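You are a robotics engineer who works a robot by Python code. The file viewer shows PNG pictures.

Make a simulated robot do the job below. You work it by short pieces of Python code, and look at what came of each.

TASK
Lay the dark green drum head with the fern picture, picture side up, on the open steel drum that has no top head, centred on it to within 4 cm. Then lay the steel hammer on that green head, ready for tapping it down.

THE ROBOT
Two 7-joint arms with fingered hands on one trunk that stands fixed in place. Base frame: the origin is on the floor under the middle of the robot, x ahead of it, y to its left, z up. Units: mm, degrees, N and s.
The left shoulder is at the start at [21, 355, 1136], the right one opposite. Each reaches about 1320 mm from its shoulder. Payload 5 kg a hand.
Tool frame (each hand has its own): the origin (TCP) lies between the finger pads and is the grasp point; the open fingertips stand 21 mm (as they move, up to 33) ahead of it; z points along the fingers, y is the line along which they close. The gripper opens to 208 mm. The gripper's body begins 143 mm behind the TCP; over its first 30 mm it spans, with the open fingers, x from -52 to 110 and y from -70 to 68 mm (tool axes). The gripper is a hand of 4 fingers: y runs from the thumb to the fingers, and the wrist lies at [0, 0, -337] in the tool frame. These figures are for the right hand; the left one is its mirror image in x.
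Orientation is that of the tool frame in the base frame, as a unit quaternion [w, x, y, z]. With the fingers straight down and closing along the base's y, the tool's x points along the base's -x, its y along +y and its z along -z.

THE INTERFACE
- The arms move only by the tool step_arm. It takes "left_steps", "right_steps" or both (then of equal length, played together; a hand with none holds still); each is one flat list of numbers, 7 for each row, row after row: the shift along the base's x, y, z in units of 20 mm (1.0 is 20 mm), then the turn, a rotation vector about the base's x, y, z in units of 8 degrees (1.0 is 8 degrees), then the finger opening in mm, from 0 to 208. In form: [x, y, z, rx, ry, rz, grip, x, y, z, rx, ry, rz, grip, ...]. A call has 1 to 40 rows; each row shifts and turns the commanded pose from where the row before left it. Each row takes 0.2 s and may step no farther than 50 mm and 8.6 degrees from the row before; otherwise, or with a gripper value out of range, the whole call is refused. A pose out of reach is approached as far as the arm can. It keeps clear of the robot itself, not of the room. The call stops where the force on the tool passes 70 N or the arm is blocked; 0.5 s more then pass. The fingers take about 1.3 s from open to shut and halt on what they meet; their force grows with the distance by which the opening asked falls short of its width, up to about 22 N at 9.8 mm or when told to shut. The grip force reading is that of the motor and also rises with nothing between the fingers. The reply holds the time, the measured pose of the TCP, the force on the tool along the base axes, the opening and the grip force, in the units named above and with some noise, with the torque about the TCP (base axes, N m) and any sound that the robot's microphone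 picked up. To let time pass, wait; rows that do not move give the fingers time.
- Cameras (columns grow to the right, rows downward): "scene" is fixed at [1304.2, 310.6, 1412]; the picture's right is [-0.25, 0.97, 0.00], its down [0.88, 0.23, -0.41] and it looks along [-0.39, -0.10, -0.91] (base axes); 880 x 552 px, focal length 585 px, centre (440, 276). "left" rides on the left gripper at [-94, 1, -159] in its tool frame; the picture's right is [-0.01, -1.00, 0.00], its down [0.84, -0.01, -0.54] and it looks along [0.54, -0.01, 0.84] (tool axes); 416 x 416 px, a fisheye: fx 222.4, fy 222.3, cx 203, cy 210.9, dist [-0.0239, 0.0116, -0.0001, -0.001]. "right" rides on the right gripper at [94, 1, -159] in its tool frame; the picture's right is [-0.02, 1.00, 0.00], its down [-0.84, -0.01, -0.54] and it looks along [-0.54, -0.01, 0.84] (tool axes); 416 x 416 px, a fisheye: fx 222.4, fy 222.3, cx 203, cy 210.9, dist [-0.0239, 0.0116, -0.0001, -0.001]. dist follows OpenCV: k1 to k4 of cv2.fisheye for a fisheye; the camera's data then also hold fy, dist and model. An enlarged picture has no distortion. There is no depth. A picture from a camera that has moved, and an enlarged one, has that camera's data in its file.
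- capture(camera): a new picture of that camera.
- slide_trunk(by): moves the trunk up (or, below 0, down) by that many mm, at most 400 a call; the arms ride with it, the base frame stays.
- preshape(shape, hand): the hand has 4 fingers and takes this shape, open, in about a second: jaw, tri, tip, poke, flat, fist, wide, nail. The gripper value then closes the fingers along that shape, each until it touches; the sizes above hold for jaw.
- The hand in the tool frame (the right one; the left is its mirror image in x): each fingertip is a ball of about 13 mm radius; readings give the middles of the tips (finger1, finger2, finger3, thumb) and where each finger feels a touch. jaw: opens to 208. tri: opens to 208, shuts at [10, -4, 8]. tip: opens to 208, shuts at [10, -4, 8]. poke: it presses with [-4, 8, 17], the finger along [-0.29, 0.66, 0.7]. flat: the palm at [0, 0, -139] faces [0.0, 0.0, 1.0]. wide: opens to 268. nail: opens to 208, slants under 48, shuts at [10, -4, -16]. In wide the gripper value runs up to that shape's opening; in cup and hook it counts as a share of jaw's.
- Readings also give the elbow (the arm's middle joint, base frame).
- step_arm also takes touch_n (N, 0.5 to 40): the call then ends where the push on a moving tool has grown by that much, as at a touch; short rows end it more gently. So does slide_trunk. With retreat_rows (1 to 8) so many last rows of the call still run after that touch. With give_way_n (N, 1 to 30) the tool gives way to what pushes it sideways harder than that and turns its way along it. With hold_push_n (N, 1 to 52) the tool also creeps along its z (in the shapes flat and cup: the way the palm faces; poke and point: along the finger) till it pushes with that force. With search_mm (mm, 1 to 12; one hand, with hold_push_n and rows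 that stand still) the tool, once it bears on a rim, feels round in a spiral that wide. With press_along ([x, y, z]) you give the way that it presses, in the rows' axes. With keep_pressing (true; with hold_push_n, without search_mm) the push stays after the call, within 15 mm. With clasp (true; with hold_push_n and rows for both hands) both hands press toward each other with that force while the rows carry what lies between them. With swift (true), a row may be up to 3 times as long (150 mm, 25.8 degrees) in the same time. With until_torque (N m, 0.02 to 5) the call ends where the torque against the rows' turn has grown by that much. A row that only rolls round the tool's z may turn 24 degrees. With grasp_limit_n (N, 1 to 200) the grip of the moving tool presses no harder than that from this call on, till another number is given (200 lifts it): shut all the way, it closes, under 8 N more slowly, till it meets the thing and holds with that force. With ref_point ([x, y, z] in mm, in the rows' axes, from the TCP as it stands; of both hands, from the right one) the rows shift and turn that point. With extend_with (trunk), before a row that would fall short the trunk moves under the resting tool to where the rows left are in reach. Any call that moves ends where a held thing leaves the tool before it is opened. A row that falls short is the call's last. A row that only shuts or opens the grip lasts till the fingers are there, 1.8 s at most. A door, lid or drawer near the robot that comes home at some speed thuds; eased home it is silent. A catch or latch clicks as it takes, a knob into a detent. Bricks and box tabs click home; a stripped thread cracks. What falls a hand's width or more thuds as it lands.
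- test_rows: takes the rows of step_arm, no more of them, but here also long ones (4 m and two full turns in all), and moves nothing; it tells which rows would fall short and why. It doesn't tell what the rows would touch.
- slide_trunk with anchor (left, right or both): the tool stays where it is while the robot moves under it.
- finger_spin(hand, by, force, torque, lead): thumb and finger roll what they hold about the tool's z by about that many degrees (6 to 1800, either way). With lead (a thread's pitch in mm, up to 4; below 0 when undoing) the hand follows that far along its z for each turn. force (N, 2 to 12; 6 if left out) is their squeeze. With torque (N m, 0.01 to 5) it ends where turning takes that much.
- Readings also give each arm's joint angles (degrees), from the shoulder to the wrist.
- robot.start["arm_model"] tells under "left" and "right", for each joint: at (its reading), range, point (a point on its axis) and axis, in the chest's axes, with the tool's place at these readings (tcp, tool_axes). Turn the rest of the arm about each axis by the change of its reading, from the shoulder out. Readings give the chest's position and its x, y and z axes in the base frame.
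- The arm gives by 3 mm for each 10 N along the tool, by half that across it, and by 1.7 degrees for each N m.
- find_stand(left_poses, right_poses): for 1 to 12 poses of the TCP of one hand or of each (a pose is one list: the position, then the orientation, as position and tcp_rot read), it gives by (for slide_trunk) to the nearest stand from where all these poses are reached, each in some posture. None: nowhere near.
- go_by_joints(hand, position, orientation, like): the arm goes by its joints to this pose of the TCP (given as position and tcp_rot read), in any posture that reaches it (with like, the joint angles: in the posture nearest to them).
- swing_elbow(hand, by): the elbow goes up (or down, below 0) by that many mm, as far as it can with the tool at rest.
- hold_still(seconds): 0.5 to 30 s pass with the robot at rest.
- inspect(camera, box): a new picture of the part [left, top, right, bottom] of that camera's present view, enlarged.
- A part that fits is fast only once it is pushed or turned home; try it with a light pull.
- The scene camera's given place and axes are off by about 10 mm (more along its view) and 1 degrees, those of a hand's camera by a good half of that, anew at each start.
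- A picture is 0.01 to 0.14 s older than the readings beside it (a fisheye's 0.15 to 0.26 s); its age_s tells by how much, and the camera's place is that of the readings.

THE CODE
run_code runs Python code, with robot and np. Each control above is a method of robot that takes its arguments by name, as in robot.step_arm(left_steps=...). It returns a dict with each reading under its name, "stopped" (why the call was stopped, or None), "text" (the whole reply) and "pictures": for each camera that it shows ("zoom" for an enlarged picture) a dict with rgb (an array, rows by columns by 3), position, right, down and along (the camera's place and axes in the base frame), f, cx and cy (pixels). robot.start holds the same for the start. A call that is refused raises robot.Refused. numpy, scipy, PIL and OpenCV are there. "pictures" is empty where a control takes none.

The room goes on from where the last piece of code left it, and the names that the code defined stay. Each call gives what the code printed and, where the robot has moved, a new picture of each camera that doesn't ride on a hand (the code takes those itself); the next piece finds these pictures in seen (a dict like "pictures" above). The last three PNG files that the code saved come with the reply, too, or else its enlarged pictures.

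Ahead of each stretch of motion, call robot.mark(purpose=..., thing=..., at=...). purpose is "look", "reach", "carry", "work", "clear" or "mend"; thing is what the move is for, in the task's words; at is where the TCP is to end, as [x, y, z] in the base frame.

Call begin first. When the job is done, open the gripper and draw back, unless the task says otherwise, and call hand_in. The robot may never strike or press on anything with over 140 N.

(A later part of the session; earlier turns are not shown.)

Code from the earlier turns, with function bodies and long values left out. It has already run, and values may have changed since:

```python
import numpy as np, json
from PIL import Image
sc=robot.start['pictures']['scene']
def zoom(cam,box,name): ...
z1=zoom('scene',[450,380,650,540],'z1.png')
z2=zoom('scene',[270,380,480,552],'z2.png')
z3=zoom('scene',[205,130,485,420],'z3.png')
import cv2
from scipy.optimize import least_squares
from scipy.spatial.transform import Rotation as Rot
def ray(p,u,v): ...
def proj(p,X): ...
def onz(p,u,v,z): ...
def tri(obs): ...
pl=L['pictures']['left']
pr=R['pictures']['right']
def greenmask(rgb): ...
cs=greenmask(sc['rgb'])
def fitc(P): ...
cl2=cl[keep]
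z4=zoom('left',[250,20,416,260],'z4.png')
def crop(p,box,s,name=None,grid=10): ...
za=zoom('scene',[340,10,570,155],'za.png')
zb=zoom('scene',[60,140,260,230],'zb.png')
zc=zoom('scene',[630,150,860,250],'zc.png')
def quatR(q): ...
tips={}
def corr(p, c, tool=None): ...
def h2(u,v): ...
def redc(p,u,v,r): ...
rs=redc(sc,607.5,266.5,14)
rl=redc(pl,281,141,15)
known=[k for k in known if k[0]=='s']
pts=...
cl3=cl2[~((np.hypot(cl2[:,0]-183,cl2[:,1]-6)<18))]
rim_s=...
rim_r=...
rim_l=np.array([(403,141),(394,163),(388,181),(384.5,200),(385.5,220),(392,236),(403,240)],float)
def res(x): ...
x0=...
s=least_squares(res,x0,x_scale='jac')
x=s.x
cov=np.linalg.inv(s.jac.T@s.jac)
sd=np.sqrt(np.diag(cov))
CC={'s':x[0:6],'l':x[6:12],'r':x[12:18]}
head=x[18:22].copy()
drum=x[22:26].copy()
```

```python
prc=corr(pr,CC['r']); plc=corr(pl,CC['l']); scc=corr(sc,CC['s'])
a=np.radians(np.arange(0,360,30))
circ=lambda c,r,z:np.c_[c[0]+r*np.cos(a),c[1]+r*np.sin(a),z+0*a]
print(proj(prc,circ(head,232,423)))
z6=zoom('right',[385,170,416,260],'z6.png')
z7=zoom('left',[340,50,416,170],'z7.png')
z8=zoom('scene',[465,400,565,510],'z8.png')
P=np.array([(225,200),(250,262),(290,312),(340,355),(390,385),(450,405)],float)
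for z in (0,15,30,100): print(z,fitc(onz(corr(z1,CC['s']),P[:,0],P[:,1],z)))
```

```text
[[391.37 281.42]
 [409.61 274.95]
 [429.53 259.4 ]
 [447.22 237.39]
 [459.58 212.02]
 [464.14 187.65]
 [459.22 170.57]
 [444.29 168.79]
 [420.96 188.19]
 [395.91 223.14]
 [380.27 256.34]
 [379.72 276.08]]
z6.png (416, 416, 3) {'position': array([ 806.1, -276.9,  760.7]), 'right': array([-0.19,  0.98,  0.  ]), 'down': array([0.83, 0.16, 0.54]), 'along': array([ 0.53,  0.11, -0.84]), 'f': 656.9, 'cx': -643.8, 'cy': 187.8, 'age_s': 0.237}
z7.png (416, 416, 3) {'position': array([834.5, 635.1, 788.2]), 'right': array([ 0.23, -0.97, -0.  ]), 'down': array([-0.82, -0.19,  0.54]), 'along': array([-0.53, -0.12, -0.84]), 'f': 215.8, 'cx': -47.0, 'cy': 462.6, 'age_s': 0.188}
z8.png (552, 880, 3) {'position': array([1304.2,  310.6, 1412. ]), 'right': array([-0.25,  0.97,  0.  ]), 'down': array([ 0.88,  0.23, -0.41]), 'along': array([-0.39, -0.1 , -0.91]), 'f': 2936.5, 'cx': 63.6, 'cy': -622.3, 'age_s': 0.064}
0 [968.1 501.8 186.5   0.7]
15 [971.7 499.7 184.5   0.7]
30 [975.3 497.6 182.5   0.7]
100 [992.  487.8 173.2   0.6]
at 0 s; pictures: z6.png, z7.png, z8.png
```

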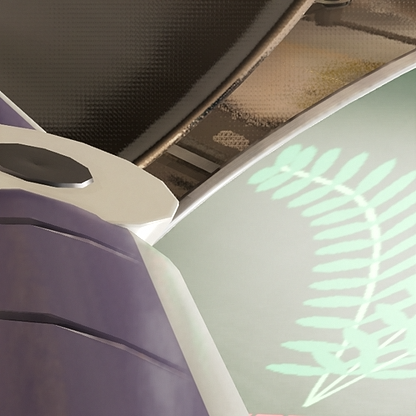

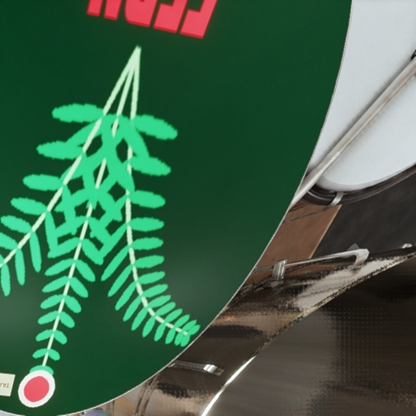

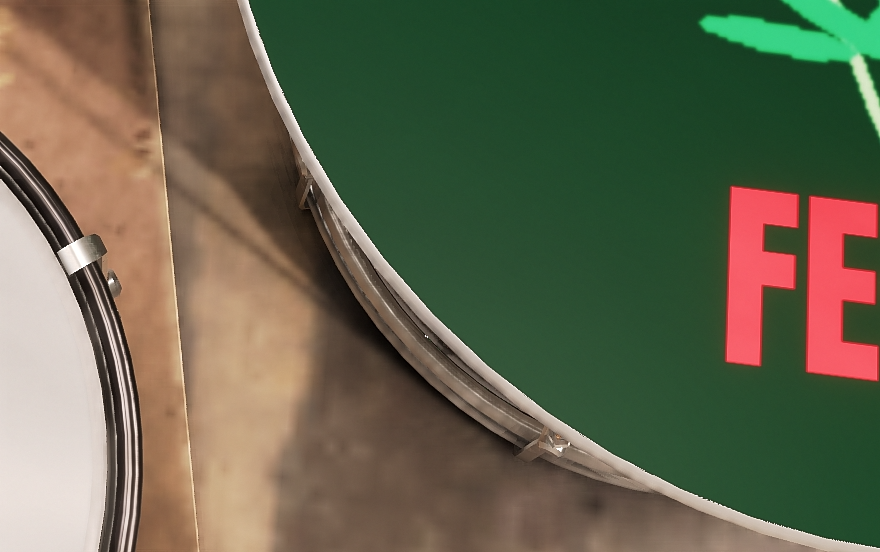

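```python
z6c=corr(z6,CC['r'])
aa=np.radians(np.arange(-130,-85,8))
for z,r in ((423,231.4),(423,234),(413,234),(403,234)):
    print(z,r,proj(z6c,np.c_[head[0]+r*np.cos(aa),head[1]+r*np.sin(aa),z+0*aa]).round(0).tolist())
crop(z6,(160,30,416,240),4,'a.png')
# finger joints in tool frame (right hand)
zbc=corr(zb,CC['s']); Rm=quatR(robot.start['right_tcp_rot']); T=np.array(robot.start['right_position'])
def toolpt(p,u,v,xt,Rm,T):
    d=Rm.inv().apply(ray(p,u,v)); o=Rm.inv().apply(p['position']-T); return o+d*(xt-o[0])/d[0]
for n,uv,xt in (('f2 pip',(631,263),-44),('f2 dip',(737,343),-43),('f2 tip',(794,367),-29),('f1 pip',(665,118),14),('f1 dip',(767,204),15),('f3 pip',(75,251),-44),('f3 dip',(111,330),-43),('f2 base',(430,125),-29)):
    print(n,toolpt(zbc,*uv,xt,Rm,T))
z9=zoom('right',[255,235,335,310],'z9.png')
z10=zoom('right',[200,20,320,220],'z10.png')
```

```text
423 231.4 [[470.0, 33.0], [390.0, 72.0], [317.0, 114.0], [252.0, 156.0], [196.0, 198.0], [150.0, 238.0]]
423 234 [[470.0, 30.0], [389.0, 69.0], [315.0, 112.0], [249.0, 154.0], [193.0, 197.0], [146.0, 238.0]]
413 234 [[444.0, 23.0], [366.0, 62.0], [294.0, 104.0], [231.0, 146.0], [176.0, 188.0], [131.0, 228.0]]
403 234 [[419.0, 17.0], [343.0, 56.0], [274.0, 97.0], [212.0, 138.0], [160.0, 179.0], [116.0, 219.0]]
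f2 pip [-44.    93.25 -80.04]
f2 dip [-43.   111.12 -29.07]
f2 tip [-29.   116.23   9.76]
f1 pip [ 14.    93.8  -81.41]
f1 dip [ 15.   111.63 -29.99]
f3 pip [-44.   -95.08 -80.3 ]
f3 dip [ -43.   -112.65  -28.74]
f2 base [ -29.     46.41 -133.85]
z9.png (416, 416, 3) {'position': array([ 806.1, -276.9,  760.7]), 'right': array([-0.19,  0.98,  0.  ]), 'down': array([0.83, 0.16, 0.54]), 'along': array([ 0.53,  0.11, -0.84]), 'f': 823.9, 'cx': -197.3, 'cy': -68.2, 'age_s': 0.237}
z10.png (416, 416, 3) {'position': array([ 806.1, -276.9,  760.7]), 'right': array([-0.19,  0.98,  0.  ]), 'down': array([0.83, 0.16, 0.54]), 'along': array([ 0.53,  0.11, -0.84]), 'f': 289.6, 'cx': 87.2, 'cy': 402.6, 'age_s': 0.237}
at 0 s; pictures: a.png, z9.png, z10.png
```

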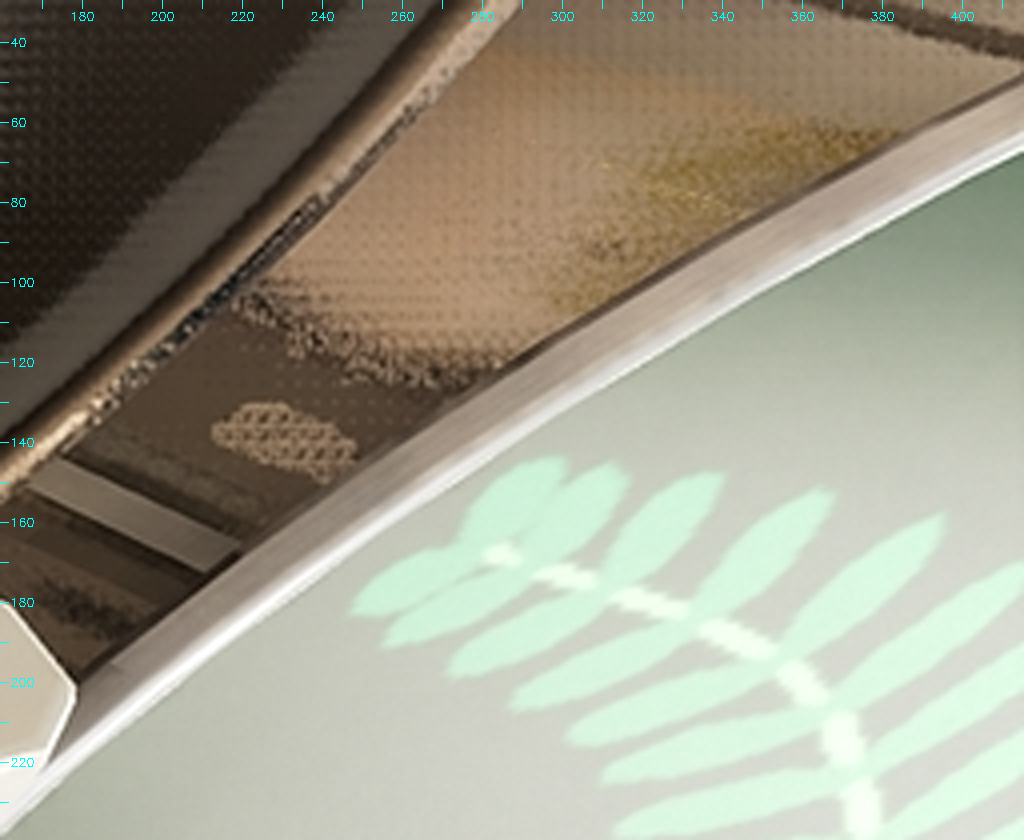

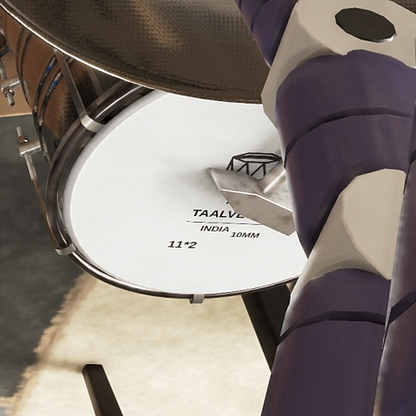

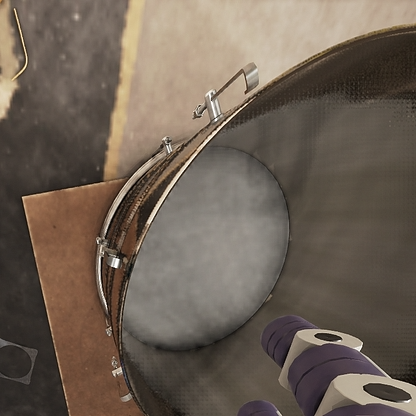

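```python
z2c=corr(z2,CC['s']);z9c=corr(z9,CC['r']);z3c=corr(z3,CC['s']);z10c=corr(z10,CC['r']);z4c=corr(z4,CC['l']);z7c=corr(z7,CC['l'])
for n,a2,a9 in (('11*2',(350,487),(182,244)),('10mm',(445,468),(245,236)),('india',(396,448),(214,229)),('peen',(363,296),(210,170)),('clip',(171,494),(66,252)),('clip2',(209,210),(92,124))):
    print(n,tri([(z2c,*a2),(z9c,*a9)]))
for uv in [(632,135),(650,290),(523,415),(337,432),(211,322)]:
    for z in (380,400,420):
        X=onz(z3c,*uv,z); d=X[:2]-drum[:2]; print(uv,z,X,np.hypot(*d).round(),np.degrees(np.arctan2(d[1],d[0])).round(),proj(z10c,X),proj(z7c,X))
```

```text
11*2 (array([1325.36,  137.4 ,  329.61]), [array([ 2.9, -1.7]), array([-1.8,  1. ])])
10mm (array([1304.76,  182.85,  330.48]), [array([ 2.1, -1.3]), array([-1.4,  0.7])])
india (array([1301.85,  154.78,  329.8 ]), [array([ 1.8, -1.1]), array([-1.2,  0.7])])
peen (array([1233.01,  115.69,  334.25]), [array([ 2.5, -1.6]), array([-1.9,  1. ])])
clip (array([1351.79,   47.11,  330.25]), [array([ 2. , -0.9]), array([-1.1,  0.7])])
clip2 (array([1210.37,   16.1 ,  325.77]), [array([ 0.8, -0.4]), array([-0.5,  0.4])])
(632, 135) 380 [687.3  150.42 380.  ] 239.0 136.0 [517.25 170.45] [147.87 458.6 ]
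(632, 135) 400 [699.35 153.45 400.  ] 232.0 133.0 [533.03 183.72] [157.72 458.54]
(632, 135) 420 [711.39 156.47 420.  ] 226.0 131.0 [549.96 197.95] [168.64 458.47]
(650, 290) 380 [859.16 211.23 380.  ] 226.0 90.0 [431.36 338.5 ] [185.   372.59]
(650, 290) 400 [867.84 213.07 400.  ] 228.0 88.0 [442.25 350.3 ] [198.86 369.21]
(650, 290) 420 [876.51 214.91 420.  ] 231.0 86.0 [453.85 362.87] [214.47 365.41]
(523, 415) 380 [1014.94  123.77  380.  ] 209.0 42.0 [306.24 419.4 ] [318.6  275.87]
(523, 415) 400 [1020.56  127.32  400.  ] 215.0 41.0 [314.24 430.08] [342.06 267.11]
(523, 415) 420 [1026.18  130.87  420.  ] 222.0 41.0 [322.72 441.4 ] [368.96 257.06]
(337, 432) 380 [1073.41  -43.47  380.  ] 216.0 -8.0 [195.04 432.16] [454.64 257.35]
(337, 432) 400 [1077.88  -36.65  400.  ] 220.0 -6.0 [201.8  442.63] [485.58 247.38]
(337, 432) 420 [1082.36  -29.82  420.  ] 224.0 -4.0 [208.97 453.72] [521.18 235.91]
(211, 322) 380 [ 996.62 -204.67  380.  ] 234.0 -54.0 [111.79 376.1 ] [455.   345.58]
(211, 322) 400 [1002.6  -194.68  400.  ] 230.0 -51.0 [118.62 387.41] [480.67 340.9 ]
(211, 322) 420 [1008.58 -184.69  420.  ] 226.0 -49.0 [125.87 399.44] [509.7  335.61]
at 0 s; pictures: none, as the robot has not moved
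```

```python
def q_of(R):
    q=R.as_quat(); return [float(q[3]),float(q[0]),float(q[1]),float(q[2])]
R0=Rot.from_matrix(np.array([[-1,0,0],[0,1,0],[0,0,-1]]).T)
def Rz(a): return Rot.from_euler('z',a,degrees=True)
def Ry(a): return Rot.from_euler('y',a,degrees=True)
def Rx(a): return Rot.from_euler('x',a,degrees=True)
import time
for t in (0,15,30,45):
  out=[]
  for xx in (950,1000,1050,1100,1150,1200,1250,1300):
    r=robot.find_stand(left_poses=[[xx,180,345]+q_of(Ry(-t)*R0)])
    out.append((xx,r.get('by')))
  print(t,out)
print(r)
```

```text
0 [(950, -500.0), (1000, -500.0), (1050, None), (1100, None), (1150, None), (1200, None), (1250, None), (1300, None)]
15 [(950, -400.0), (1000, -500.0), (1050, -500.0), (1100, -500.0), (1150, None), (1200, None), (1250, None), (1300, None)]
30 [(950, -300.0), (1000, -400.0), (1050, -500.0), (1100, -500.0), (1150, -500.0), (1200, -500.0), (1250, None), (1300, None)]
45 [(950, -200.0), (1000, -300.0), (1050, -400.0), (1100, -500.0), (1150, -500.0), (1200, -500.0), (1250, -500.0), (1300, None)]
{'stopped': None, 'text': 'by: None', 'by': None, 'pictures': {}}
at 0 s; pictures: scene
```

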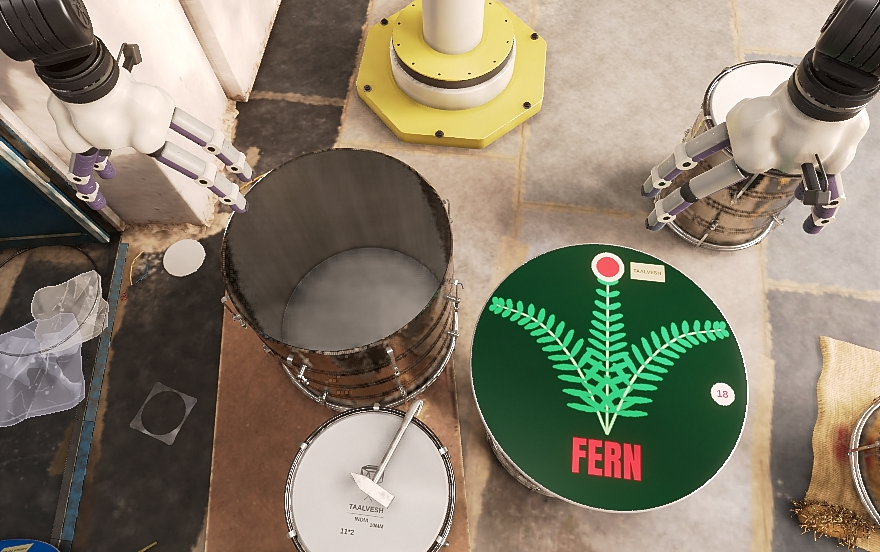

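```python
for n,uv in (('pillar corner',(210,226)),('pillar left',(123,227)),('wall2',(235,103)),('wall3',(247,101)),('wall4',(283,0)),('door',(108,242))):
    print(n,onz(scc,*uv,0))
w1=zoom('scene',[0,0,300,260],'w1.png')
w2=zoom('right',[0,0,200,120],'w2.png')
w3=zoom('left',[280,200,416,380],'w3.png')
P=np.array([(193,480),(250,488),(295,525),(310,565),(290,592),(250,601),(195,590)])/2
Q=np.array([(1415,190),(1450,145),(1510,124),(1570,126),(1412,225)])/2
for z in (350,400,450,500): print(z,fitc(onz(plc,P[:,0],P[:,1],z)),fitc(onz(scc,Q[:,0],Q[:,1],z)))
```

```text
pillar corner [ 689.55 -519.12    0.  ]
pillar left [ 749.39 -752.28    0.  ]
wall2 [ 270.65 -617.44    0.  ]
wall3 [ 254.79 -584.48    0.  ]
wall4 [-179.76 -628.98    0.  ]
door [ 801.92 -770.68    0.  ]
w1.png (552, 880, 3) {'position': array([1304.2,  310.6, 1412. ]), 'right': array([-0.25,  0.97,  0.  ]), 'down': array([ 0.88,  0.23, -0.41]), 'along': array([-0.39, -0.1 , -0.91]), 'f': 1242.4, 'cx': 934.2, 'cy': 586.0, 'age_s': 0.064}
w2.png (416, 416, 3) {'position': array([ 806.1, -276.9,  760.7]), 'right': array([-0.19,  0.98,  0.  ]), 'down': array([0.83, 0.16, 0.54]), 'along': array([ 0.53,  0.11, -0.84]), 'f': 195.3, 'cx': 418.5, 'cy': 418.5, 'age_s': 0.237}
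w3.png (416, 416, 3) {'position': array([834.5, 635.1, 788.2]), 'right': array([ 0.23, -0.97, -0.  ]), 'down': array([-0.82, -0.19,  0.54]), 'along': array([-0.53, -0.12, -0.84]), 'f': 187.4, 'cx': 13.8, 'cy': 13.8, 'age_s': 0.188}
350 [261.4 814.6 153.8   5.8] [283.2 823.8 167.3   0.2]
400 [326.8 794.2 136.3   5.2] [331.7 799.1 159.4   0.2]
450 [392.2 773.9 118.9   4.5] [380.2 774.4 151.4   0.2]
500 [457.5 753.6 101.4   3.8] [428.6 749.7 143.4   0.2]
at 0 s; pictures: w1.png, w2.png, w3.png
```

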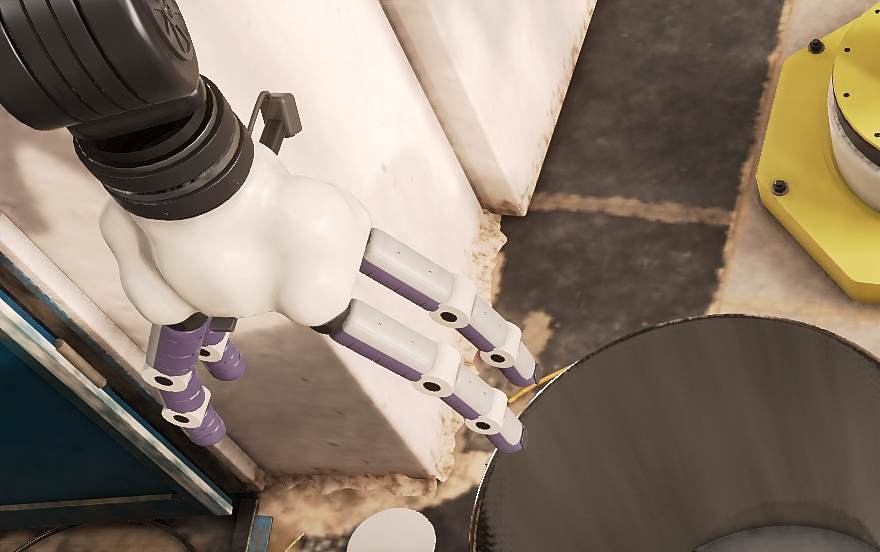

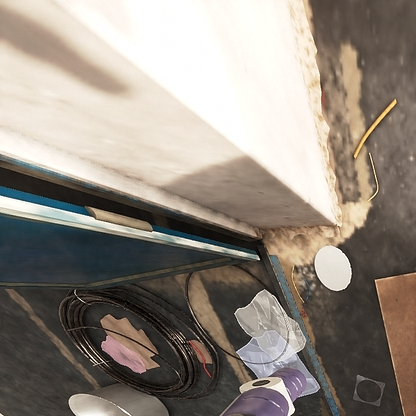

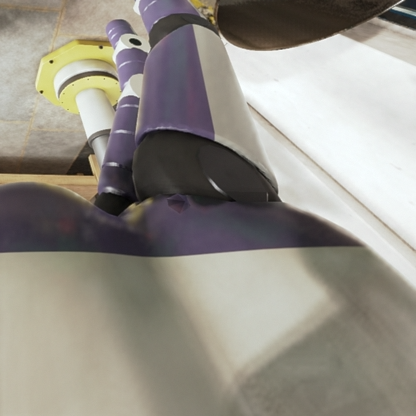

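```python
w1c=corr(w1,CC['s']);w2c=corr(w2,CC['r'])
for uv in ((435,478),(458,370),(478,240),(525,213),(597,0),(500,213)): print(uv,onz(w1c,*uv,0))
print(tri([(w1c,435,478),(w2c,335,226)]))
print([onz(w2c,*uv,0) for uv in ((335,226),(315,130),(290,10))])
AM=robot.start['arm_model']
def fk(h,q,chest=np.array([1.8,-0.4,1135.7])):
    m=AM[h]; Rr=np.eye(3); t=np.zeros(3); P=[]
    for i in range(7):
        p=np.array(m['point'][i]); ax=np.array(m['axis'][i]); ax=ax/np.linalg.norm(ax)
        P.append(Rr@p+t)
        Ri=Rot.from_rotvec(ax*np.radians(q[i]-m['at'][i])).as_matrix()
        t=t+Rr@(p-Ri@p); Rr=Rr@Ri
    tcp=Rr@np.array(m['tcp'])+t; A=Rr@np.array(m['tool_axes']).T
    Cx=np.array(robot.start['chest axes']).T
    return Cx@tcp+chest, Rot.from_matrix(Cx@A), np.array(P)@Cx.T+chest
for h in ('left','right'):
    p,Rr,P=fk(h,AM[h]['at']); print(p,q_of(Rr)); print(P)
    for q4 in (2,10,15,20,30,40):
        q=list(AM[h]['at']); q[3]=q4; P=fk(h,q)[2]; print(q4,np.linalg.norm(P[5]-P[1]).round(),end='; ')
    print()
r=robot.test_rows(right_steps=[0,1,0,0,0,0,208]); print(r)
```

```text
(435, 478) [ 690.35 -534.05    0.  ]
(458, 370) [ 527.23 -571.52    0.  ]
(478, 240) [ 313.8  -631.88    0.  ]
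(525, 213) [ 252.07 -584.73    0.  ]
(597, 0) [-178.44 -635.04    0.  ]
(500, 213) [ 260.49 -620.03    0.  ]
(array([ 695.06, -534.  ,    5.18]), [array([-2.9,  1.1]), array([ 1., -1.])])
[array([ 696.91, -538.7 ,    0.  ]), array([ 535.97, -578.3 ,    0.  ]), array([ 395.95, -612.76,    0.  ])]
[743.99 612.7  629.12] [-6.380619109208864e-06, -0.10559037853508216, 0.9944097102002356, 1.3401092762353931e-05]
[[  21.8   268.2  1135.63]
 [  21.8   354.9  1135.63]
 [  92.99  477.4  1078.17]
 [ 291.73  746.4   948.55]
 [ 445.32  725.1   944.4 ]
 [ 744.    612.6   966.23]
 [ 744.    612.6   911.23]]
2 981.0; 10 983.0; 15 981.0; 20 978.0; 30 966.0; 40 947.0; 
[ 898.89 -259.3   601.56] [-0.00018047946291064966, -0.10505918673266233, 0.9944659539203606, -3.469152891216616e-05]
[[  21.8  -269.   1135.63]
 [  21.8  -355.7  1135.63]
 [ 157.63 -406.   1086.54]
 [ 489.04 -489.6   977.84]
 [ 632.86 -435.9   956.33]
 [ 899.   -259.3   938.67]
 [ 899.   -259.3   883.67]]
2 981.0; 10 983.0; 15 981.0; 20 978.0; 30 966.0; 40 946.0; 
{'stopped': None, 'text': 'every row is in reach\nright fingertips at the last pose, as now bent (base frame): [[845.0, -132.0, 593.0], [902.0, -119.0, 593.0], [951.0, -346.0, 593.0], [894.0, -359.0, 594.0]]', 'every row is in reach': '', 'right fingertips at the last pose, as now bent (base frame)': [[845.0, -132.0, 593.0], [902.0, -119.0, 593.0], [951.0, -346.0, 593.0], [894.0, -359.0, 594.0]], 'pictures': {}}
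at 0 s; pictures: scene
```

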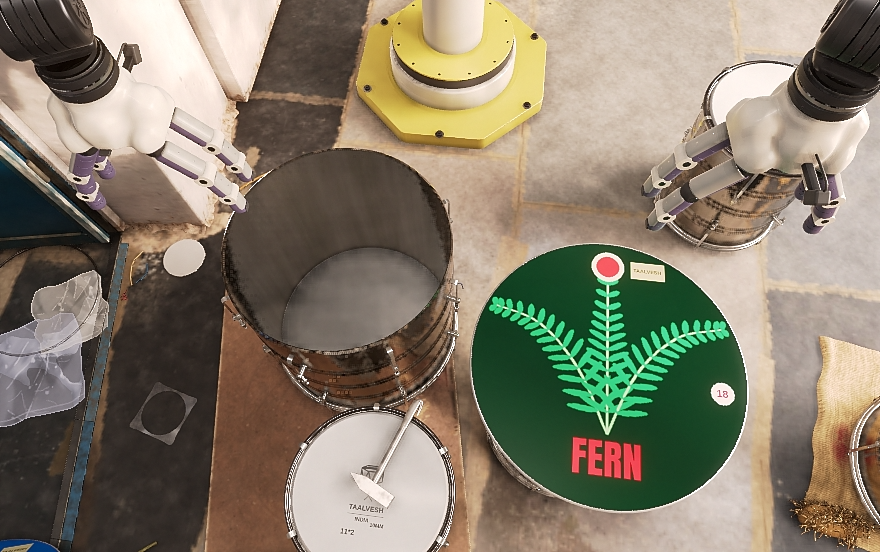

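```python
RH=233.0
FP=np.array([(117,8),(112,-29),(94,-80),(50,-135)],float)
def finger(xs,s,n=30):
    P=np.c_[np.full(4,xs),s*FP[:,0],FP[:,1]]
    return np.concatenate([np.linspace(P[i],P[i+1],n) for i in range(3)])
def dcyl(P,r=RH,h=5):
    dr=np.hypot(P[:,0],P[:,1])-r; dz=np.abs(P[:,2])-h
    return np.where((dr>0)&(dz>0),np.hypot(dr,dz),np.maximum(dr,dz))
def design(s,t,phi,depth):
    # s=+1 left, -1 right ; local frame centred on head mid-plane
    def mk(v): return Rz(v[3])*Ry(-t)*Rx(-s*phi)*R0, v[:3]
    def f(v):
        Rr,p=mk(v); o=[];cx=[]
        for xs in (-29,29):
            P=Rr.apply(finger(xs,s,80))+p; d=dcyl(P)-13; o.append(d.min())
            k=np.argsort(P[:,2]); cx.append(np.interp(-4,P[k,2],P[k,0]))
        tipf=Rr.apply([-29,s*117,8])+p
        return o+[sum(cx),tipf[2]+depth]
    r=least_squares(f,[0,s*140,20,0],diff_step=None); return mk(r.x)+(r.x[3],r.cost)
sh={'left':np.array([21.8,354.9]),'right':np.array([21.8,-355.7])}
for t,phi in ((20,20),(25,20),(28,20),(25,17),(30,18)):
    D={h:design(s,t,phi,14) for h,s in (('left',1),('right',-1))}
    Rr,p,psi,c=D['left']
    tp=Rr.apply([[-29,117,8],[29,117,8],[-29,-117,8],[29,-117,8]])+p
    print('t,phi',t,phi,'p',p,'psi',round(psi,1),c);print(np.c_[tp,np.hypot(tp[:,0],tp[:,1])-13])
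    for az in (70,75,80,85):
        o=[]
        for h in D:
            w=Rz(az-90).apply(D[h][0].apply([0,0,-337])+D[h][1])+[head[0],head[1],418]
            o.append((np.hypot(*(w[:2]-sh[h])).round(),w[2].round()))
        print(az,o)
```

```text
t,phi 20 20 p [ -1.29 132.35  20.75] psi 3.9 1.3288046404085855e-23
[[ 34.74 242.3  -14.   231.77]
 [-19.64 238.55 -33.84 226.35]
 [ 22.57  21.05  61.21  17.86]
 [-31.81  17.29  41.37  23.2 ]]
70 [(np.float64(1004.0), np.float64(736.0)), (np.float64(1009.0), np.float64(736.0))]
75 [(np.float64(982.0), np.float64(736.0)), (np.float64(1011.0), np.float64(736.0))]
80 [(np.float64(959.0), np.float64(736.0)), (np.float64(1015.0), np.float64(736.0))]
85 [(np.float64(936.0), np.float64(736.0)), (np.float64(1022.0), np.float64(736.0))]
t,phi 25 20 p [ -0.13 131.38  16.82] psi 4.9 1.7560043750219723e-27
[[ 36.97 242.14 -14.   231.95]
 [-15.41 237.68 -38.51 225.18]
 [ 21.94  20.18  58.53  16.81]
 [-30.43  15.71  34.02  21.25]]
70 [(np.float64(982.0), np.float64(722.0)), (np.float64(1001.0), np.float64(722.0))]
75 [(np.float64(959.0), np.float64(722.0)), (np.float64(1000.0), np.float64(722.0))]
80 [(np.float64(935.0), np.float64(722.0)), (np.float64(1002.0), np.float64(722.0))]
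85 [(np.float64(911.0), np.float64(722.0)), (np.float64(1007.0), np.float64(722.0))]
t,phi 28 20 p [  0.03 131.04  14.36] psi 5.0 3.817295572465142e-18
[[ 38.47 242.   -14.   232.04]
 [-12.55 237.56 -41.23 224.89]
 [ 20.12  19.69  56.66  15.15]
 [-30.9   15.24  29.44  21.46]]
70 [(np.float64(970.0), np.float64(712.0)), (np.float64(996.0), np.float64(712.0))]
75 [(np.float64(946.0), np.float64(712.0)), (np.float64(994.0), np.float64(712.0))]
80 [(np.float64(922.0), np.float64(712.0)), (np.float64(995.0), np.float64(712.0))]
85 [(np.float64(897.0), np.float64(712.0)), (np.float64(998.0), np.float64(712.0))]
t,phi 25 17 p [ -0.1  130.41  11.68] psi 3.6 5.395808591711721e-28
[[ 36.83 242.53 -14.   232.31]
 [-15.63 239.19 -38.51 226.7 ]
 [ 22.18  17.37  48.01  15.17]
 [-30.28  14.03  23.49  20.37]]
70 [(np.float64(972.0), np.float64(722.0)), (np.float64(1015.0), np.float64(722.0))]
75 [(np.float64(950.0), np.float64(722.0)), (np.float64(1013.0), np.float64(722.0))]
80 [(np.float64(927.0), np.float64(722.0)), (np.float64(1015.0), np.float64(722.0))]
85 [(np.float64(904.0), np.float64(722.0)), (np.float64(1018.0), np.float64(722.0))]
t,phi 30 18 p [ -0.14 130.42   9.4 ] psi 3.8 1.835788189254215e-24
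[[ 39.46 242.13 -14.   232.32]
 [-10.66 238.76 -43.   226.  ]
 [ 18.29  17.66  48.62  12.43]
 [-31.82  14.29  19.62  21.89]]
70 [(np.float64(957.0), np.float64(705.0)), (np.float64(1001.0), np.float64(705.0))]
75 [(np.float64(933.0), np.float64(705.0)), (np.float64(997.0), np.float64(705.0))]
80 [(np.float64(909.0), np.float64(705.0)), (np.float64(996.0), np.float64(705.0))]
85 [(np.float64(885.0), np.float64(705.0)), (np.float64(998.0), np.float64(705.0))]
at 0 s; pictures: none, as the robot has not moved
```

```python
def rep(h,s,t,phi,depth,azs):
    Rr,p,psi,c=design(s,t,phi,depth)
    tp=Rr.apply([[-29,s*117,8],[29,s*117,8],[-29,-s*117,8],[29,-s*117,8]])+p
    o=[]
    for az in azs:
        w=Rz(az-90).apply(Rr.apply([0,0,-337])+p)+[head[0],head[1],418]
        o.append(int(np.hypot(*(w[:2]-sh[h]))))
    print(h,t,phi,'psi',round(psi,1),'tipz',tp[:,2].round(),'inner r',(np.hypot(tp[:2,0],tp[:2,1])-13).round(),o,int(w[2]))
azs=(60,65,70,75,80)
for t in (5,10,15,20):
    for phi in (30,35,40,45): rep('right',-1,t,phi,6,azs)
for t in (25,28,32,36):
    for phi in (18,21): rep('left',1,t,phi,10,azs)
```

```text
right 5 30 psi -1.3 tipz [ -6. -11. 111. 105.] inner r [233. 232.] [968, 977, 989, 1003, 1020] 765
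right 5 35 psi -1.3 tipz [ -6. -11. 128. 123.] inner r [233. 232.] [939, 950, 964, 980, 1000] 757
right 5 40 psi -1.3 tipz [ -6. -11. 144. 139.] inner r [233. 232.] [912, 924, 939, 958, 980] 747
right 5 45 psi -1.3 tipz [ -6. -11. 159. 154.] inner r [233. 232.] [885, 899, 916, 937, 962] 734
right 10 30 psi -3.3 tipz [ -6. -16. 109.  99.] inner r [233. 229.] [960, 966, 974, 986, 1000] 758
right 10 35 psi -3.8 tipz [ -6. -16. 126. 116.] inner r [233. 229.] [932, 938, 948, 962, 978] 751
right 10 40 psi -4.3 tipz [ -6. -16. 142. 132.] inner r [233. 228.] [904, 912, 924, 939, 957] 741
right 10 45 psi -4.8 tipz [ -6. -16. 157. 147.] inner r [233. 228.] [877, 886, 900, 917, 938] 728
right 15 30 psi -5.2 tipz [ -6. -21. 107.  92.] inner r [233. 227.] [956, 958, 963, 971, 982] 749
right 15 35 psi -6.3 tipz [ -6. -21. 124. 109.] inner r [233. 226.] [928, 931, 937, 947, 960] 742
right 15 40 psi -7.3 tipz [ -6. -21. 139. 124.] inner r [233. 225.] [901, 905, 912, 924, 939] 732
right 15 45 psi -8.4 tipz [ -6. -21. 154. 139.] inner r [233. 224.] [875, 880, 888, 902, 918] 720
right 20 30 psi -7.1 tipz [ -6. -26. 104.  84.] inner r [233. 225.] [955, 953, 955, 960, 968] 737
right 20 35 psi -8.6 tipz [ -6. -26. 120. 100.] inner r [233. 224.] [929, 928, 930, 936, 946] 730
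right 20 40 psi -10.2 tipz [ -6. -26. 135. 116.] inner r [233. 222.] [903, 903, 906, 914, 925] 721
right 20 45 psi -11.9 tipz [ -6. -26. 149. 130.] inner r [233. 220.] [878, 879, 883, 892, 905] 709
left 25 18 psi 4.0 tipz [-10. -35.  56.  31.] inner r [233. 227.] [1019, 997, 974, 951, 928] 725
left 25 21 psi 5.3 tipz [-10. -35.  66.  41.] inner r [232. 226.] [1030, 1008, 984, 960, 936] 725
left 28 18 psi 4.5 tipz [-10. -37.  54.  27.] inner r [233. 226.] [1008, 985, 962, 938, 914] 716
left 28 21 psi 5.9 tipz [-10. -37.  64.  37.] inner r [232. 225.] [1019, 995, 971, 946, 922] 715
left 32 18 psi 4.5 tipz [-10. -41.  51.  21.] inner r [233. 226.] [996, 972, 947, 922, 898] 701
left 32 21 psi 6.0 tipz [-10. -41.  61.  30.] inner r [233. 225.] [1006, 981, 956, 930, 904] 701
left 36 18 psi 4.0 tipz [-10. -44.  48.  14.] inner r [233. 226.] [986, 960, 935, 909, 883] 685
left 36 21 psi 5.8 tipz [-10. -44.  58.  24.] inner r [233. 225.] [995, 969, 943, 916, 890] 685
at 0 s; pictures: none, as the robot has not moved
```

```python
AZ=76; ZM=418
G={'left':design(1,28,19,11)[:2],'right':design(-1,13,39,7)[:2]}
def grasp_pose(h,c,az,clear=0,up=0):
    s=1 if h=='left' else -1
    Rr,p=G[h]
    return Rz(az-90).apply(p+[0,s*clear,up])+np.array(c), Rz(az-90)*Rr
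state=dict(robot.start)
def cur(h): return np.array(state[h+'_position'],float),quatR(state[h+'_tcp_rot'])
def ease(n):
    v=np.minimum(1,np.minimum(np.arange(1,n+1),np.arange(n,0,-1))/3.0); return np.r_[0,np.cumsum(v)/v.sum()]
def rows_of(poses,grips):
    out=[]
    if np.isscalar(grips): grips=[grips]*(len(poses)-1)
    for (p0,r0),(p1,r1),g in zip(poses[:-1],poses[1:],grips):
        out+=list((p1-p0)/20)+list(np.degrees((r1*r0.inv()).as_rotvec())/8)+[g]
    return [float(v) for v in out]
def line(a,b,n):
    rv=(b[1]*a[1].inv()).as_rotvec()
    return [(a[0]+(b[0]-a[0])*u,Rot.from_rotvec(rv*u)*a[1]) for u in ease(n)]
def show(r,full=False):
    state.update({k:v for k,v in r.items() if k not in('pictures',)})
    print('stopped',r['stopped'],'t',r.get('time_s'))
    for h in ('left','right'):
        print(h,r[h+'_position'],'F',r[h+'_contact_force'],'T',r[h+'_ft_torque'],'w',r[h+'_width'],'gf',r[h+'_gripper_force'],'elbow',r[h+'_elbow'],'q',r[h+'_joint angles'])
    print('chest',r.get('chest position'))
    if full: print(r['text'])
C0=[head[0],head[1],ZM]
tgt={h:grasp_pose(h,C0,AZ,15,260) for h in G}
for h in G: print(h,tgt[h][0],np.degrees((tgt[h][1]*cur(h)[1].inv()).magnitude()),np.linalg.norm(tgt[h][0]-cur(h)[0]))
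rw={h:rows_of(line(cur(h),tgt[h],17),208) for h in G}
print(robot.test_rows(left_steps=rw['left'],right_steps=rw['right'])['text'])
C1=[drum[0],drum[1],446]
for az in (108,118,143):
    print(az,[grasp_pose(h,C1,az)[0]+grasp_pose(h,C1,az)[1].apply([0,0,-337]) for h in G])
```

```text
left [999.59 644.73 693.7 ] 42.10047579148349 266.24227429622823
right [918.96 340.8  742.28] 49.097573460188016 615.6137278532532
every row is in reach
left fingertips at the last pose, as now bent (base frame): [[1063.0, 744.0, 667.0], [1012.0, 752.0, 640.0], [942.0, 539.0, 707.0], [993.0, 531.0, 734.0]]
right fingertips at the last pose, as now bent (base frame): [[912.0, 444.0, 801.0], [965.0, 425.0, 814.0], [933.0, 244.0, 671.0], [879.0, 263.0, 658.0]]
108 [array([637.37, 152.  , 743.04]), array([ 886.28, -382.25,  765.46])]
118 [array([611.73, 110.96, 743.04]), array([ 949.62, -371.95,  765.46])]
143 [array([581.63,  -5.39, 743.04]), array([1091.95, -300.25,  765.46])]
at 0 s; pictures: scene
```

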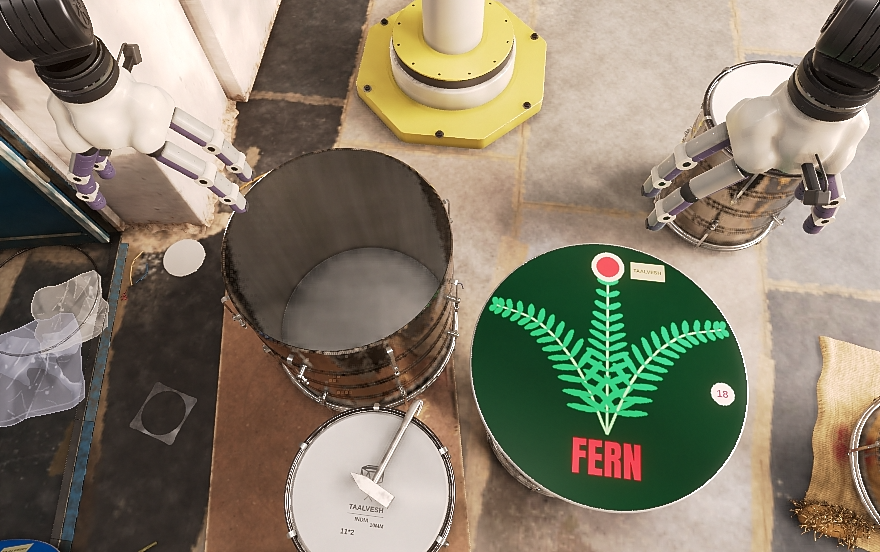

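```python
mid=(grasp_pose('left',C0,AZ)[0])
robot.mark(purpose='reach',thing='dark green drum head with the fern picture',at=[float(v) for v in mid])
rw={h:rows_of(line(cur(h),tgt[h],18),208) for h in G}
r=robot.step_arm(left_steps=rw['left'],right_steps=rw['right']); show(r)
print(r['pictures'].keys())
H1={h:robot.capture(camera=h)['pictures'][h] for h in G}
for h in G: Image.fromarray(H1[h]['rgb']).resize((832,832),Image.LANCZOS).save(h+'1.png')
```

```text
stopped None t 4.1
left [998.3, 643.5, 695.9] F [0.5, -0.2, -0.3] T [0.06, 0.06, 0.0] w 208.0 gf 0.0 elbow [416.3, 646.0, 993.8] q [66.2, 37.2, -41.1, 32.9, -98.9, 73.9, -121.0]
right [919.4, 340.5, 742.6] F [0.6, 1.5, 1.3] T [-0.17, -0.01, -0.05] w 208.2 gf 0.0 elbow [480.4, -191.8, 979.2] q [69.5, -15.0, -65.0, 43.4, 55.6, -54.2, -22.2]
chest [1.5, 0.2, 1137.8]
dict_keys([])
at 4 s; pictures: scene, left1.png, right1.png
```

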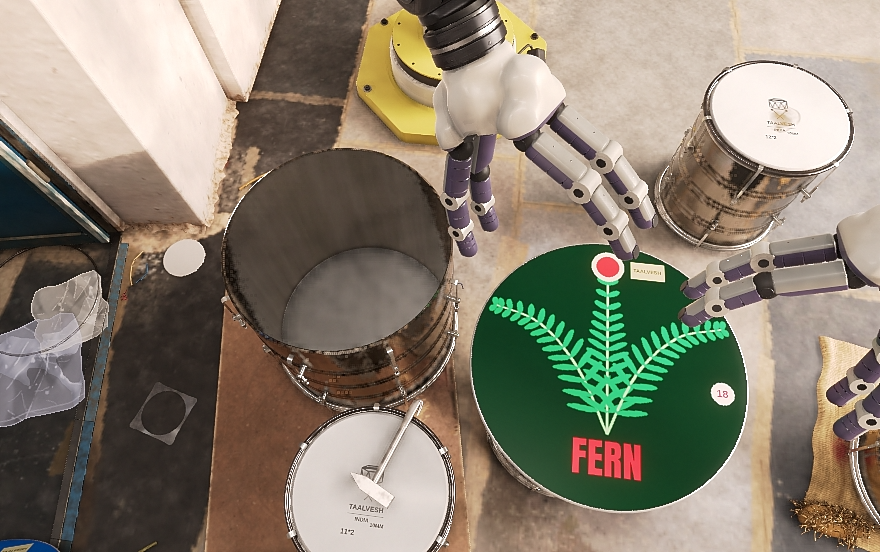

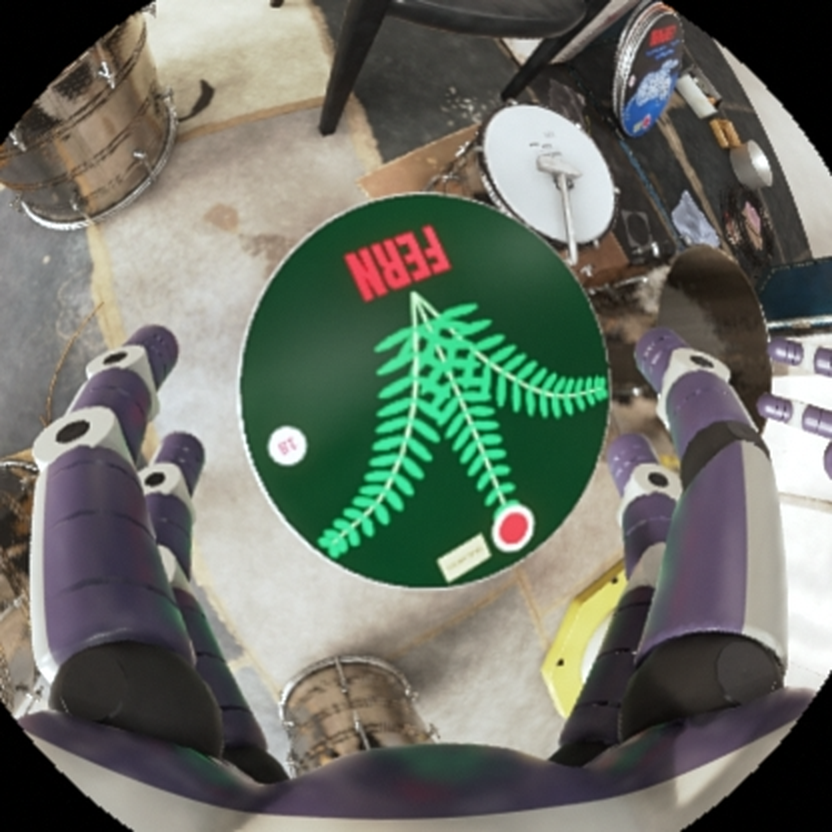

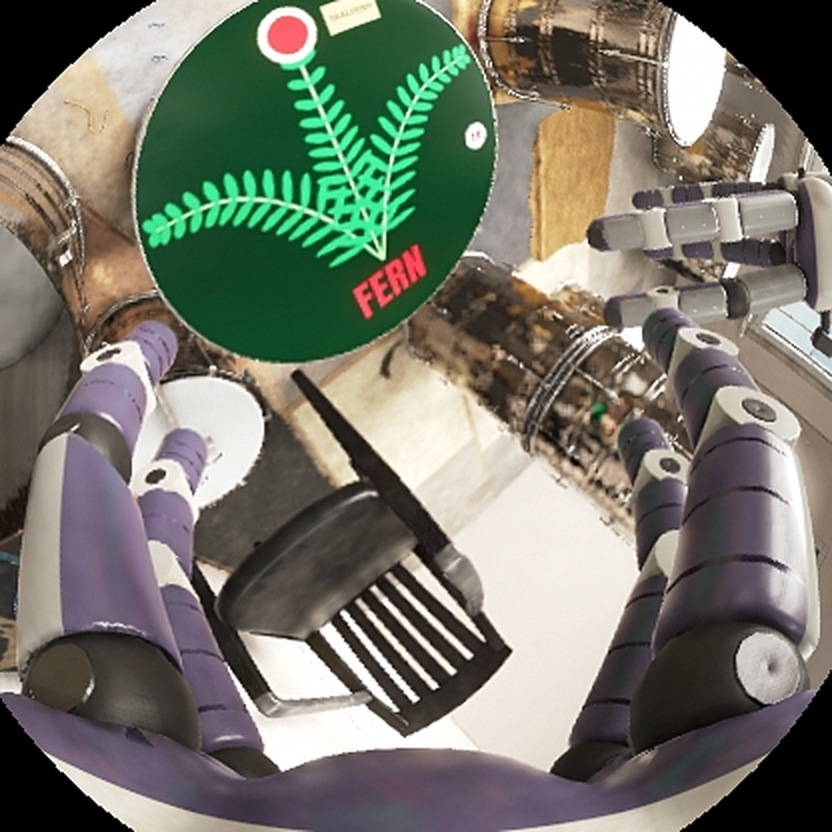

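```python
def hull_contour(rgb):
    c=greenmask(rgb); 
    hu=cv2.convexHull(c.astype(np.int32))
    d=np.array([abs(cv2.pointPolygonTest(hu,(float(u),float(v)),True)) for u,v in c])
    c=c[d<1.2]; return c[(c[:,1]>3)&(c[:,1]<rgb.shape[0]-3)]
c1={h:hull_contour(H1[h]['rgb']) for h in G}
K={'left':'l','right':'r'}
for z in (418,423,428):
    print(z,[fitc(onz(corr(H1[h],CC[K[h]]),c1[h][:,0],c1[h][:,1],z)) for h in G])
rl1=redc(H1['left'],256,264,14); rr1=redc(H1['right'],143.5,17,16)
print(tri([(corr(H1['left'],CC['l']),*rl1),(corr(H1['right'],CC['r']),*rr1),(scc,*rs),(plc,*rl)]))
zh=zoom('left',[240,45,320,140],'zh.png')
zhc=corr(zh,CC['l'])
Image.fromarray(zh['rgb']).resize((832,832),Image.LANCZOS).save('zh.png')
```

```text
418 [array([967.8, 504. , 232.6,   1. ]), array([973. , 506.4, 233.8,   1.1])]
423 [array([968.4, 506.1, 230. ,   1. ]), array([970.6, 503.9, 231. ,   1. ])]
428 [array([969. , 508.2, 227.5,   1. ]), array([968.3, 501.3, 228.2,   1. ])]
(array([783.24, 480.57, 424.02]), [array([0.8, 0.4]), array([-0.3, -1.2]), array([0.3, 1.2]), array([ 0.3, -1.1])])
zh.png (416, 416, 3) {'position': array([1020. ,  694.7,  870. ]), 'right': array([-0.29, -0.91,  0.29]), 'down': array([-0.95,  0.32,  0.06]), 'along': array([-0.15, -0.26, -0.95]), 'f': 555.5, 'cx': -52.9, 'cy': 601.7, 'age_s': 0.179}
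at 4 s; pictures: zh.png
```

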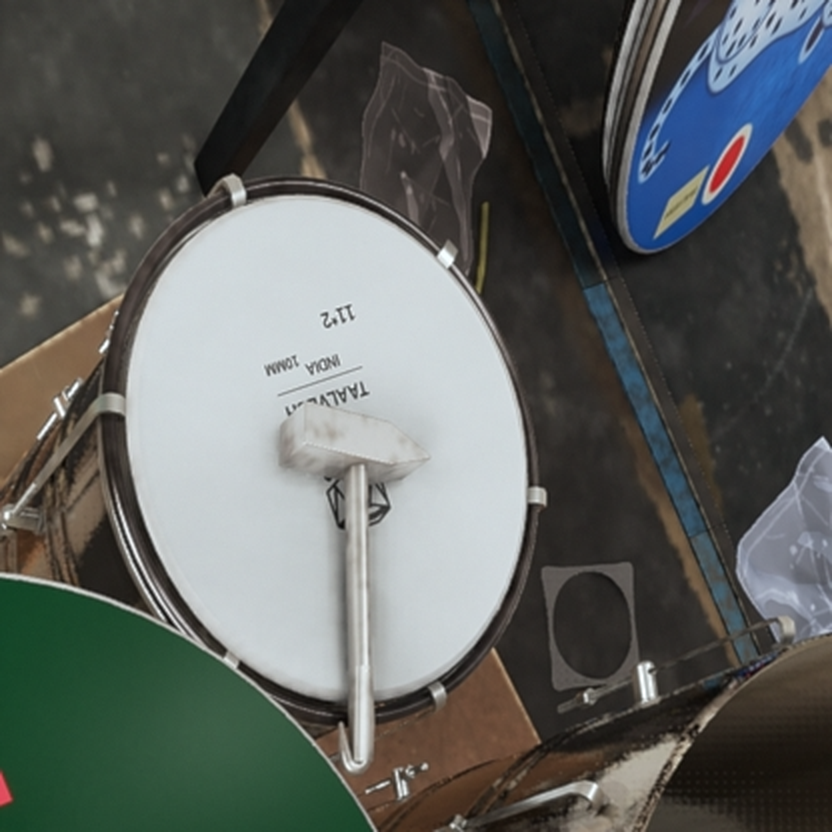

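```python
r=robot.slide_trunk(by=-260); show(r)
H2={h:robot.capture(camera=h)['pictures'][h] for h in G}
for h in G: Image.fromarray(H2[h]['rgb']).resize((832,832),Image.LANCZOS).save(h+'2.png')
def tipsb(h):
    p,Rr=cur(h); return Rr.apply(state[h+'_fingertips'])+p
C0=np.array([968,504.3,417.5])
for h in G:
    t=tipsb(h)-C0; print(h,np.c_[t,np.hypot(t[:,0],t[:,1])])
```

```text
stopped None t 8.2
left [999.7, 645.0, 434.2] F [0.0, 0.3, -0.8] T [-0.07, -0.02, -0.03] w 208.0 gf 0.0 elbow [405.8, 692.5, 727.3] q [70.8, 44.7, -51.2, 44.9, -89.6, 70.4, -114.8]
right [918.4, 340.4, 483.2] F [0.8, -0.5, -0.6] T [0.04, -0.02, 0.02] w 208.2 gf 0.1 elbow [474.8, -179.2, 653.3] q [66.1, -17.0, -47.8, 52.3, 37.0, -63.6, -24.9]
chest [30.5, 0.7, 876.9]
left [[ 95.6  240.27 -10.39 258.59]
 [ 44.88 247.74 -36.46 251.78]
 [-26.15  34.98  30.19  43.67]
 [ 24.87  26.92  56.8   36.65]]
right [[ -56.3   -59.41  123.87   81.85]
 [  -4.04  -78.22  136.69   78.33]
 [ -36.34 -259.27   -5.89  261.8 ]
 [ -89.55 -241.19  -17.72  257.28]]
at 8 s; pictures: scene, left2.png, right2.png
```

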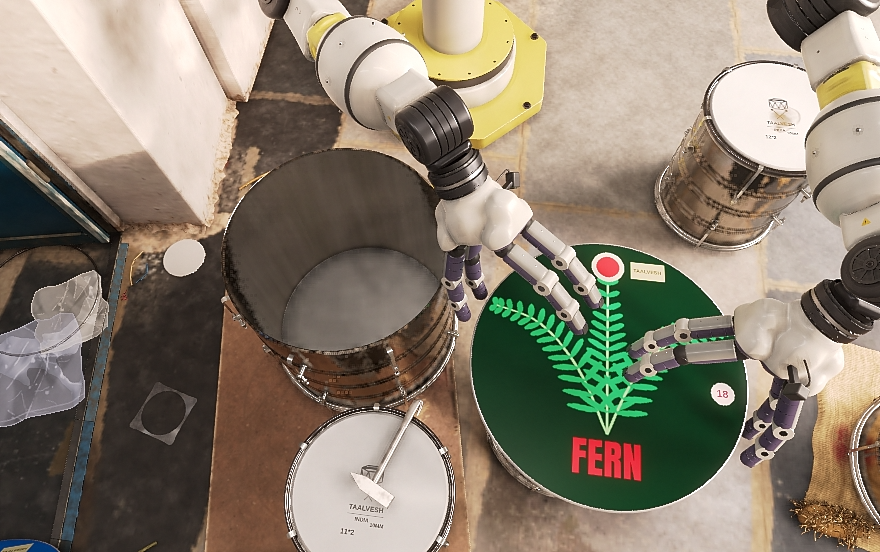

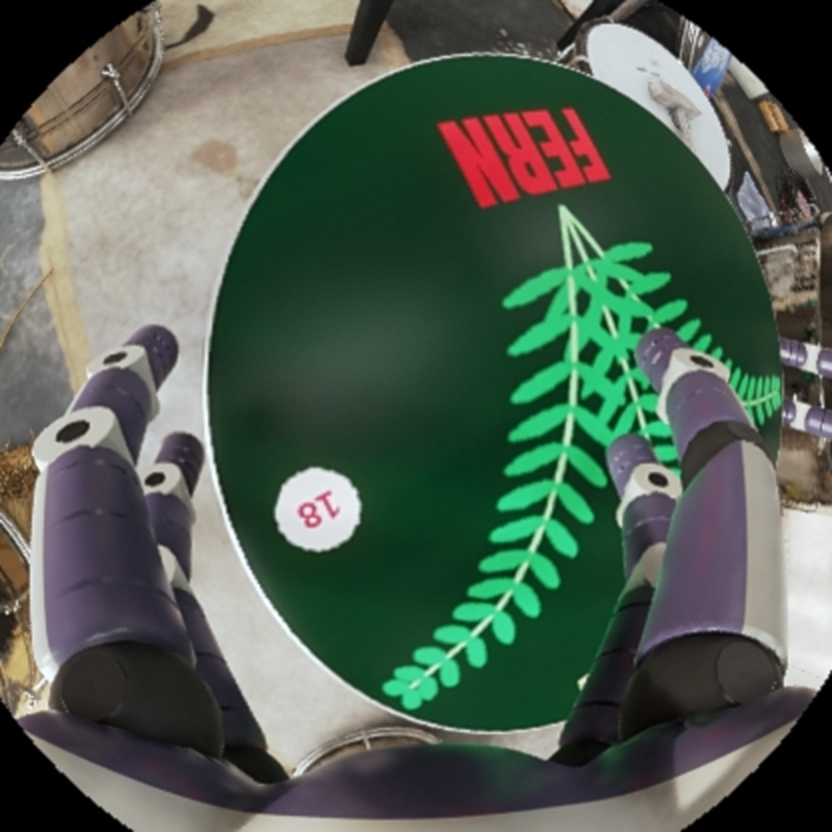

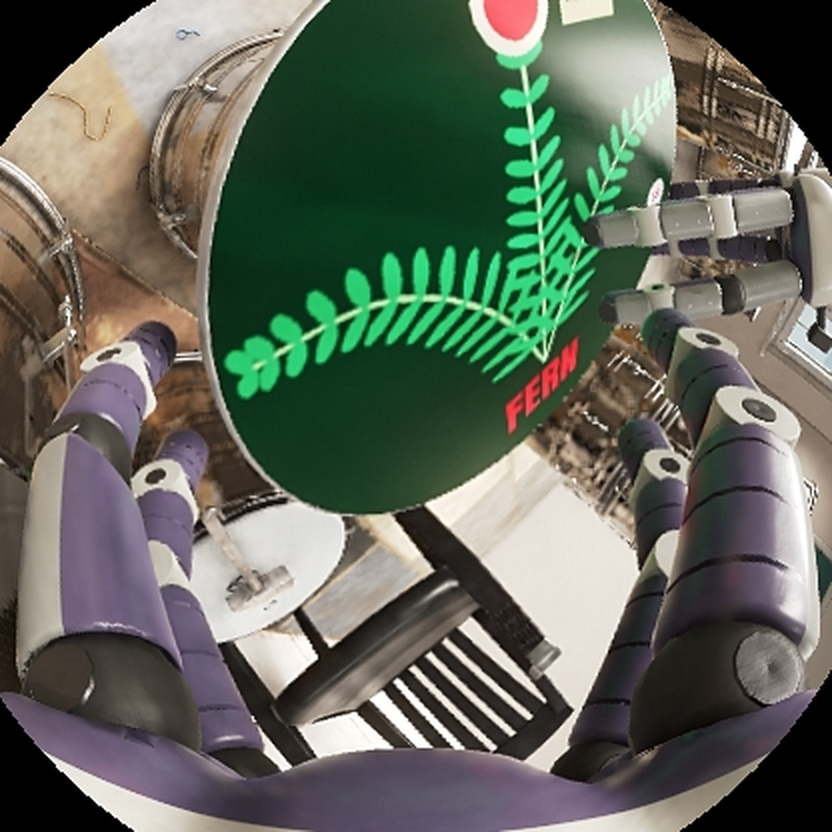

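```python
H2c={h:corr(H2[h],CC[K[h]]) for h in G}; H1c={h:corr(H1[h],CC[K[h]]) for h in G}
print('18',tri([(H2c['left'],*h2(318.5,509)),(H1c['left'],*h2(288,445)),(H1c['right'],*h2(475,135.5)),(plc,183.1,5.8)]))
print('stem',tri([(H2c['left'],*h2(563,207)),(H1c['left'],*h2(415,294)),(H1c['right'],*h2(382,259)),(H2c['right'],*h2(543,360))]))
ims=[]
aa=np.radians(np.arange(0,360,3))
for h in G:
    im=cv2.resize(H2[h]['rgb'],None,fx=2,fy=2,interpolation=cv2.INTER_CUBIC).copy()
    for z,col in ((422.5,(255,0,255)),(412.5,(255,255,0))):
        for u,v in proj(H2c[h],np.c_[C0[0]+233*np.cos(aa),C0[1]+233*np.sin(aa),z+0*aa]): cv2.circle(im,(int(2*u+1),int(2*v+1)),1,col,-1)
    ims.append(im)
Image.fromarray(np.hstack(ims)).save('a.png')
```

```text
18 (array([970.9 , 694.26, 425.3 ]), [array([-1.5, -0.7]), array([0.8, 0.2]), array([-0.1, -0.7]), array([ 0.3, -1.1])])
stem (array([1081.28,  517.05,  423.13]), [array([-0.8, -2. ]), array([0.2, 0. ]), array([-0.8, -1.3]), array([0.6, 0.9])])
at 8 s; pictures: a.png
```

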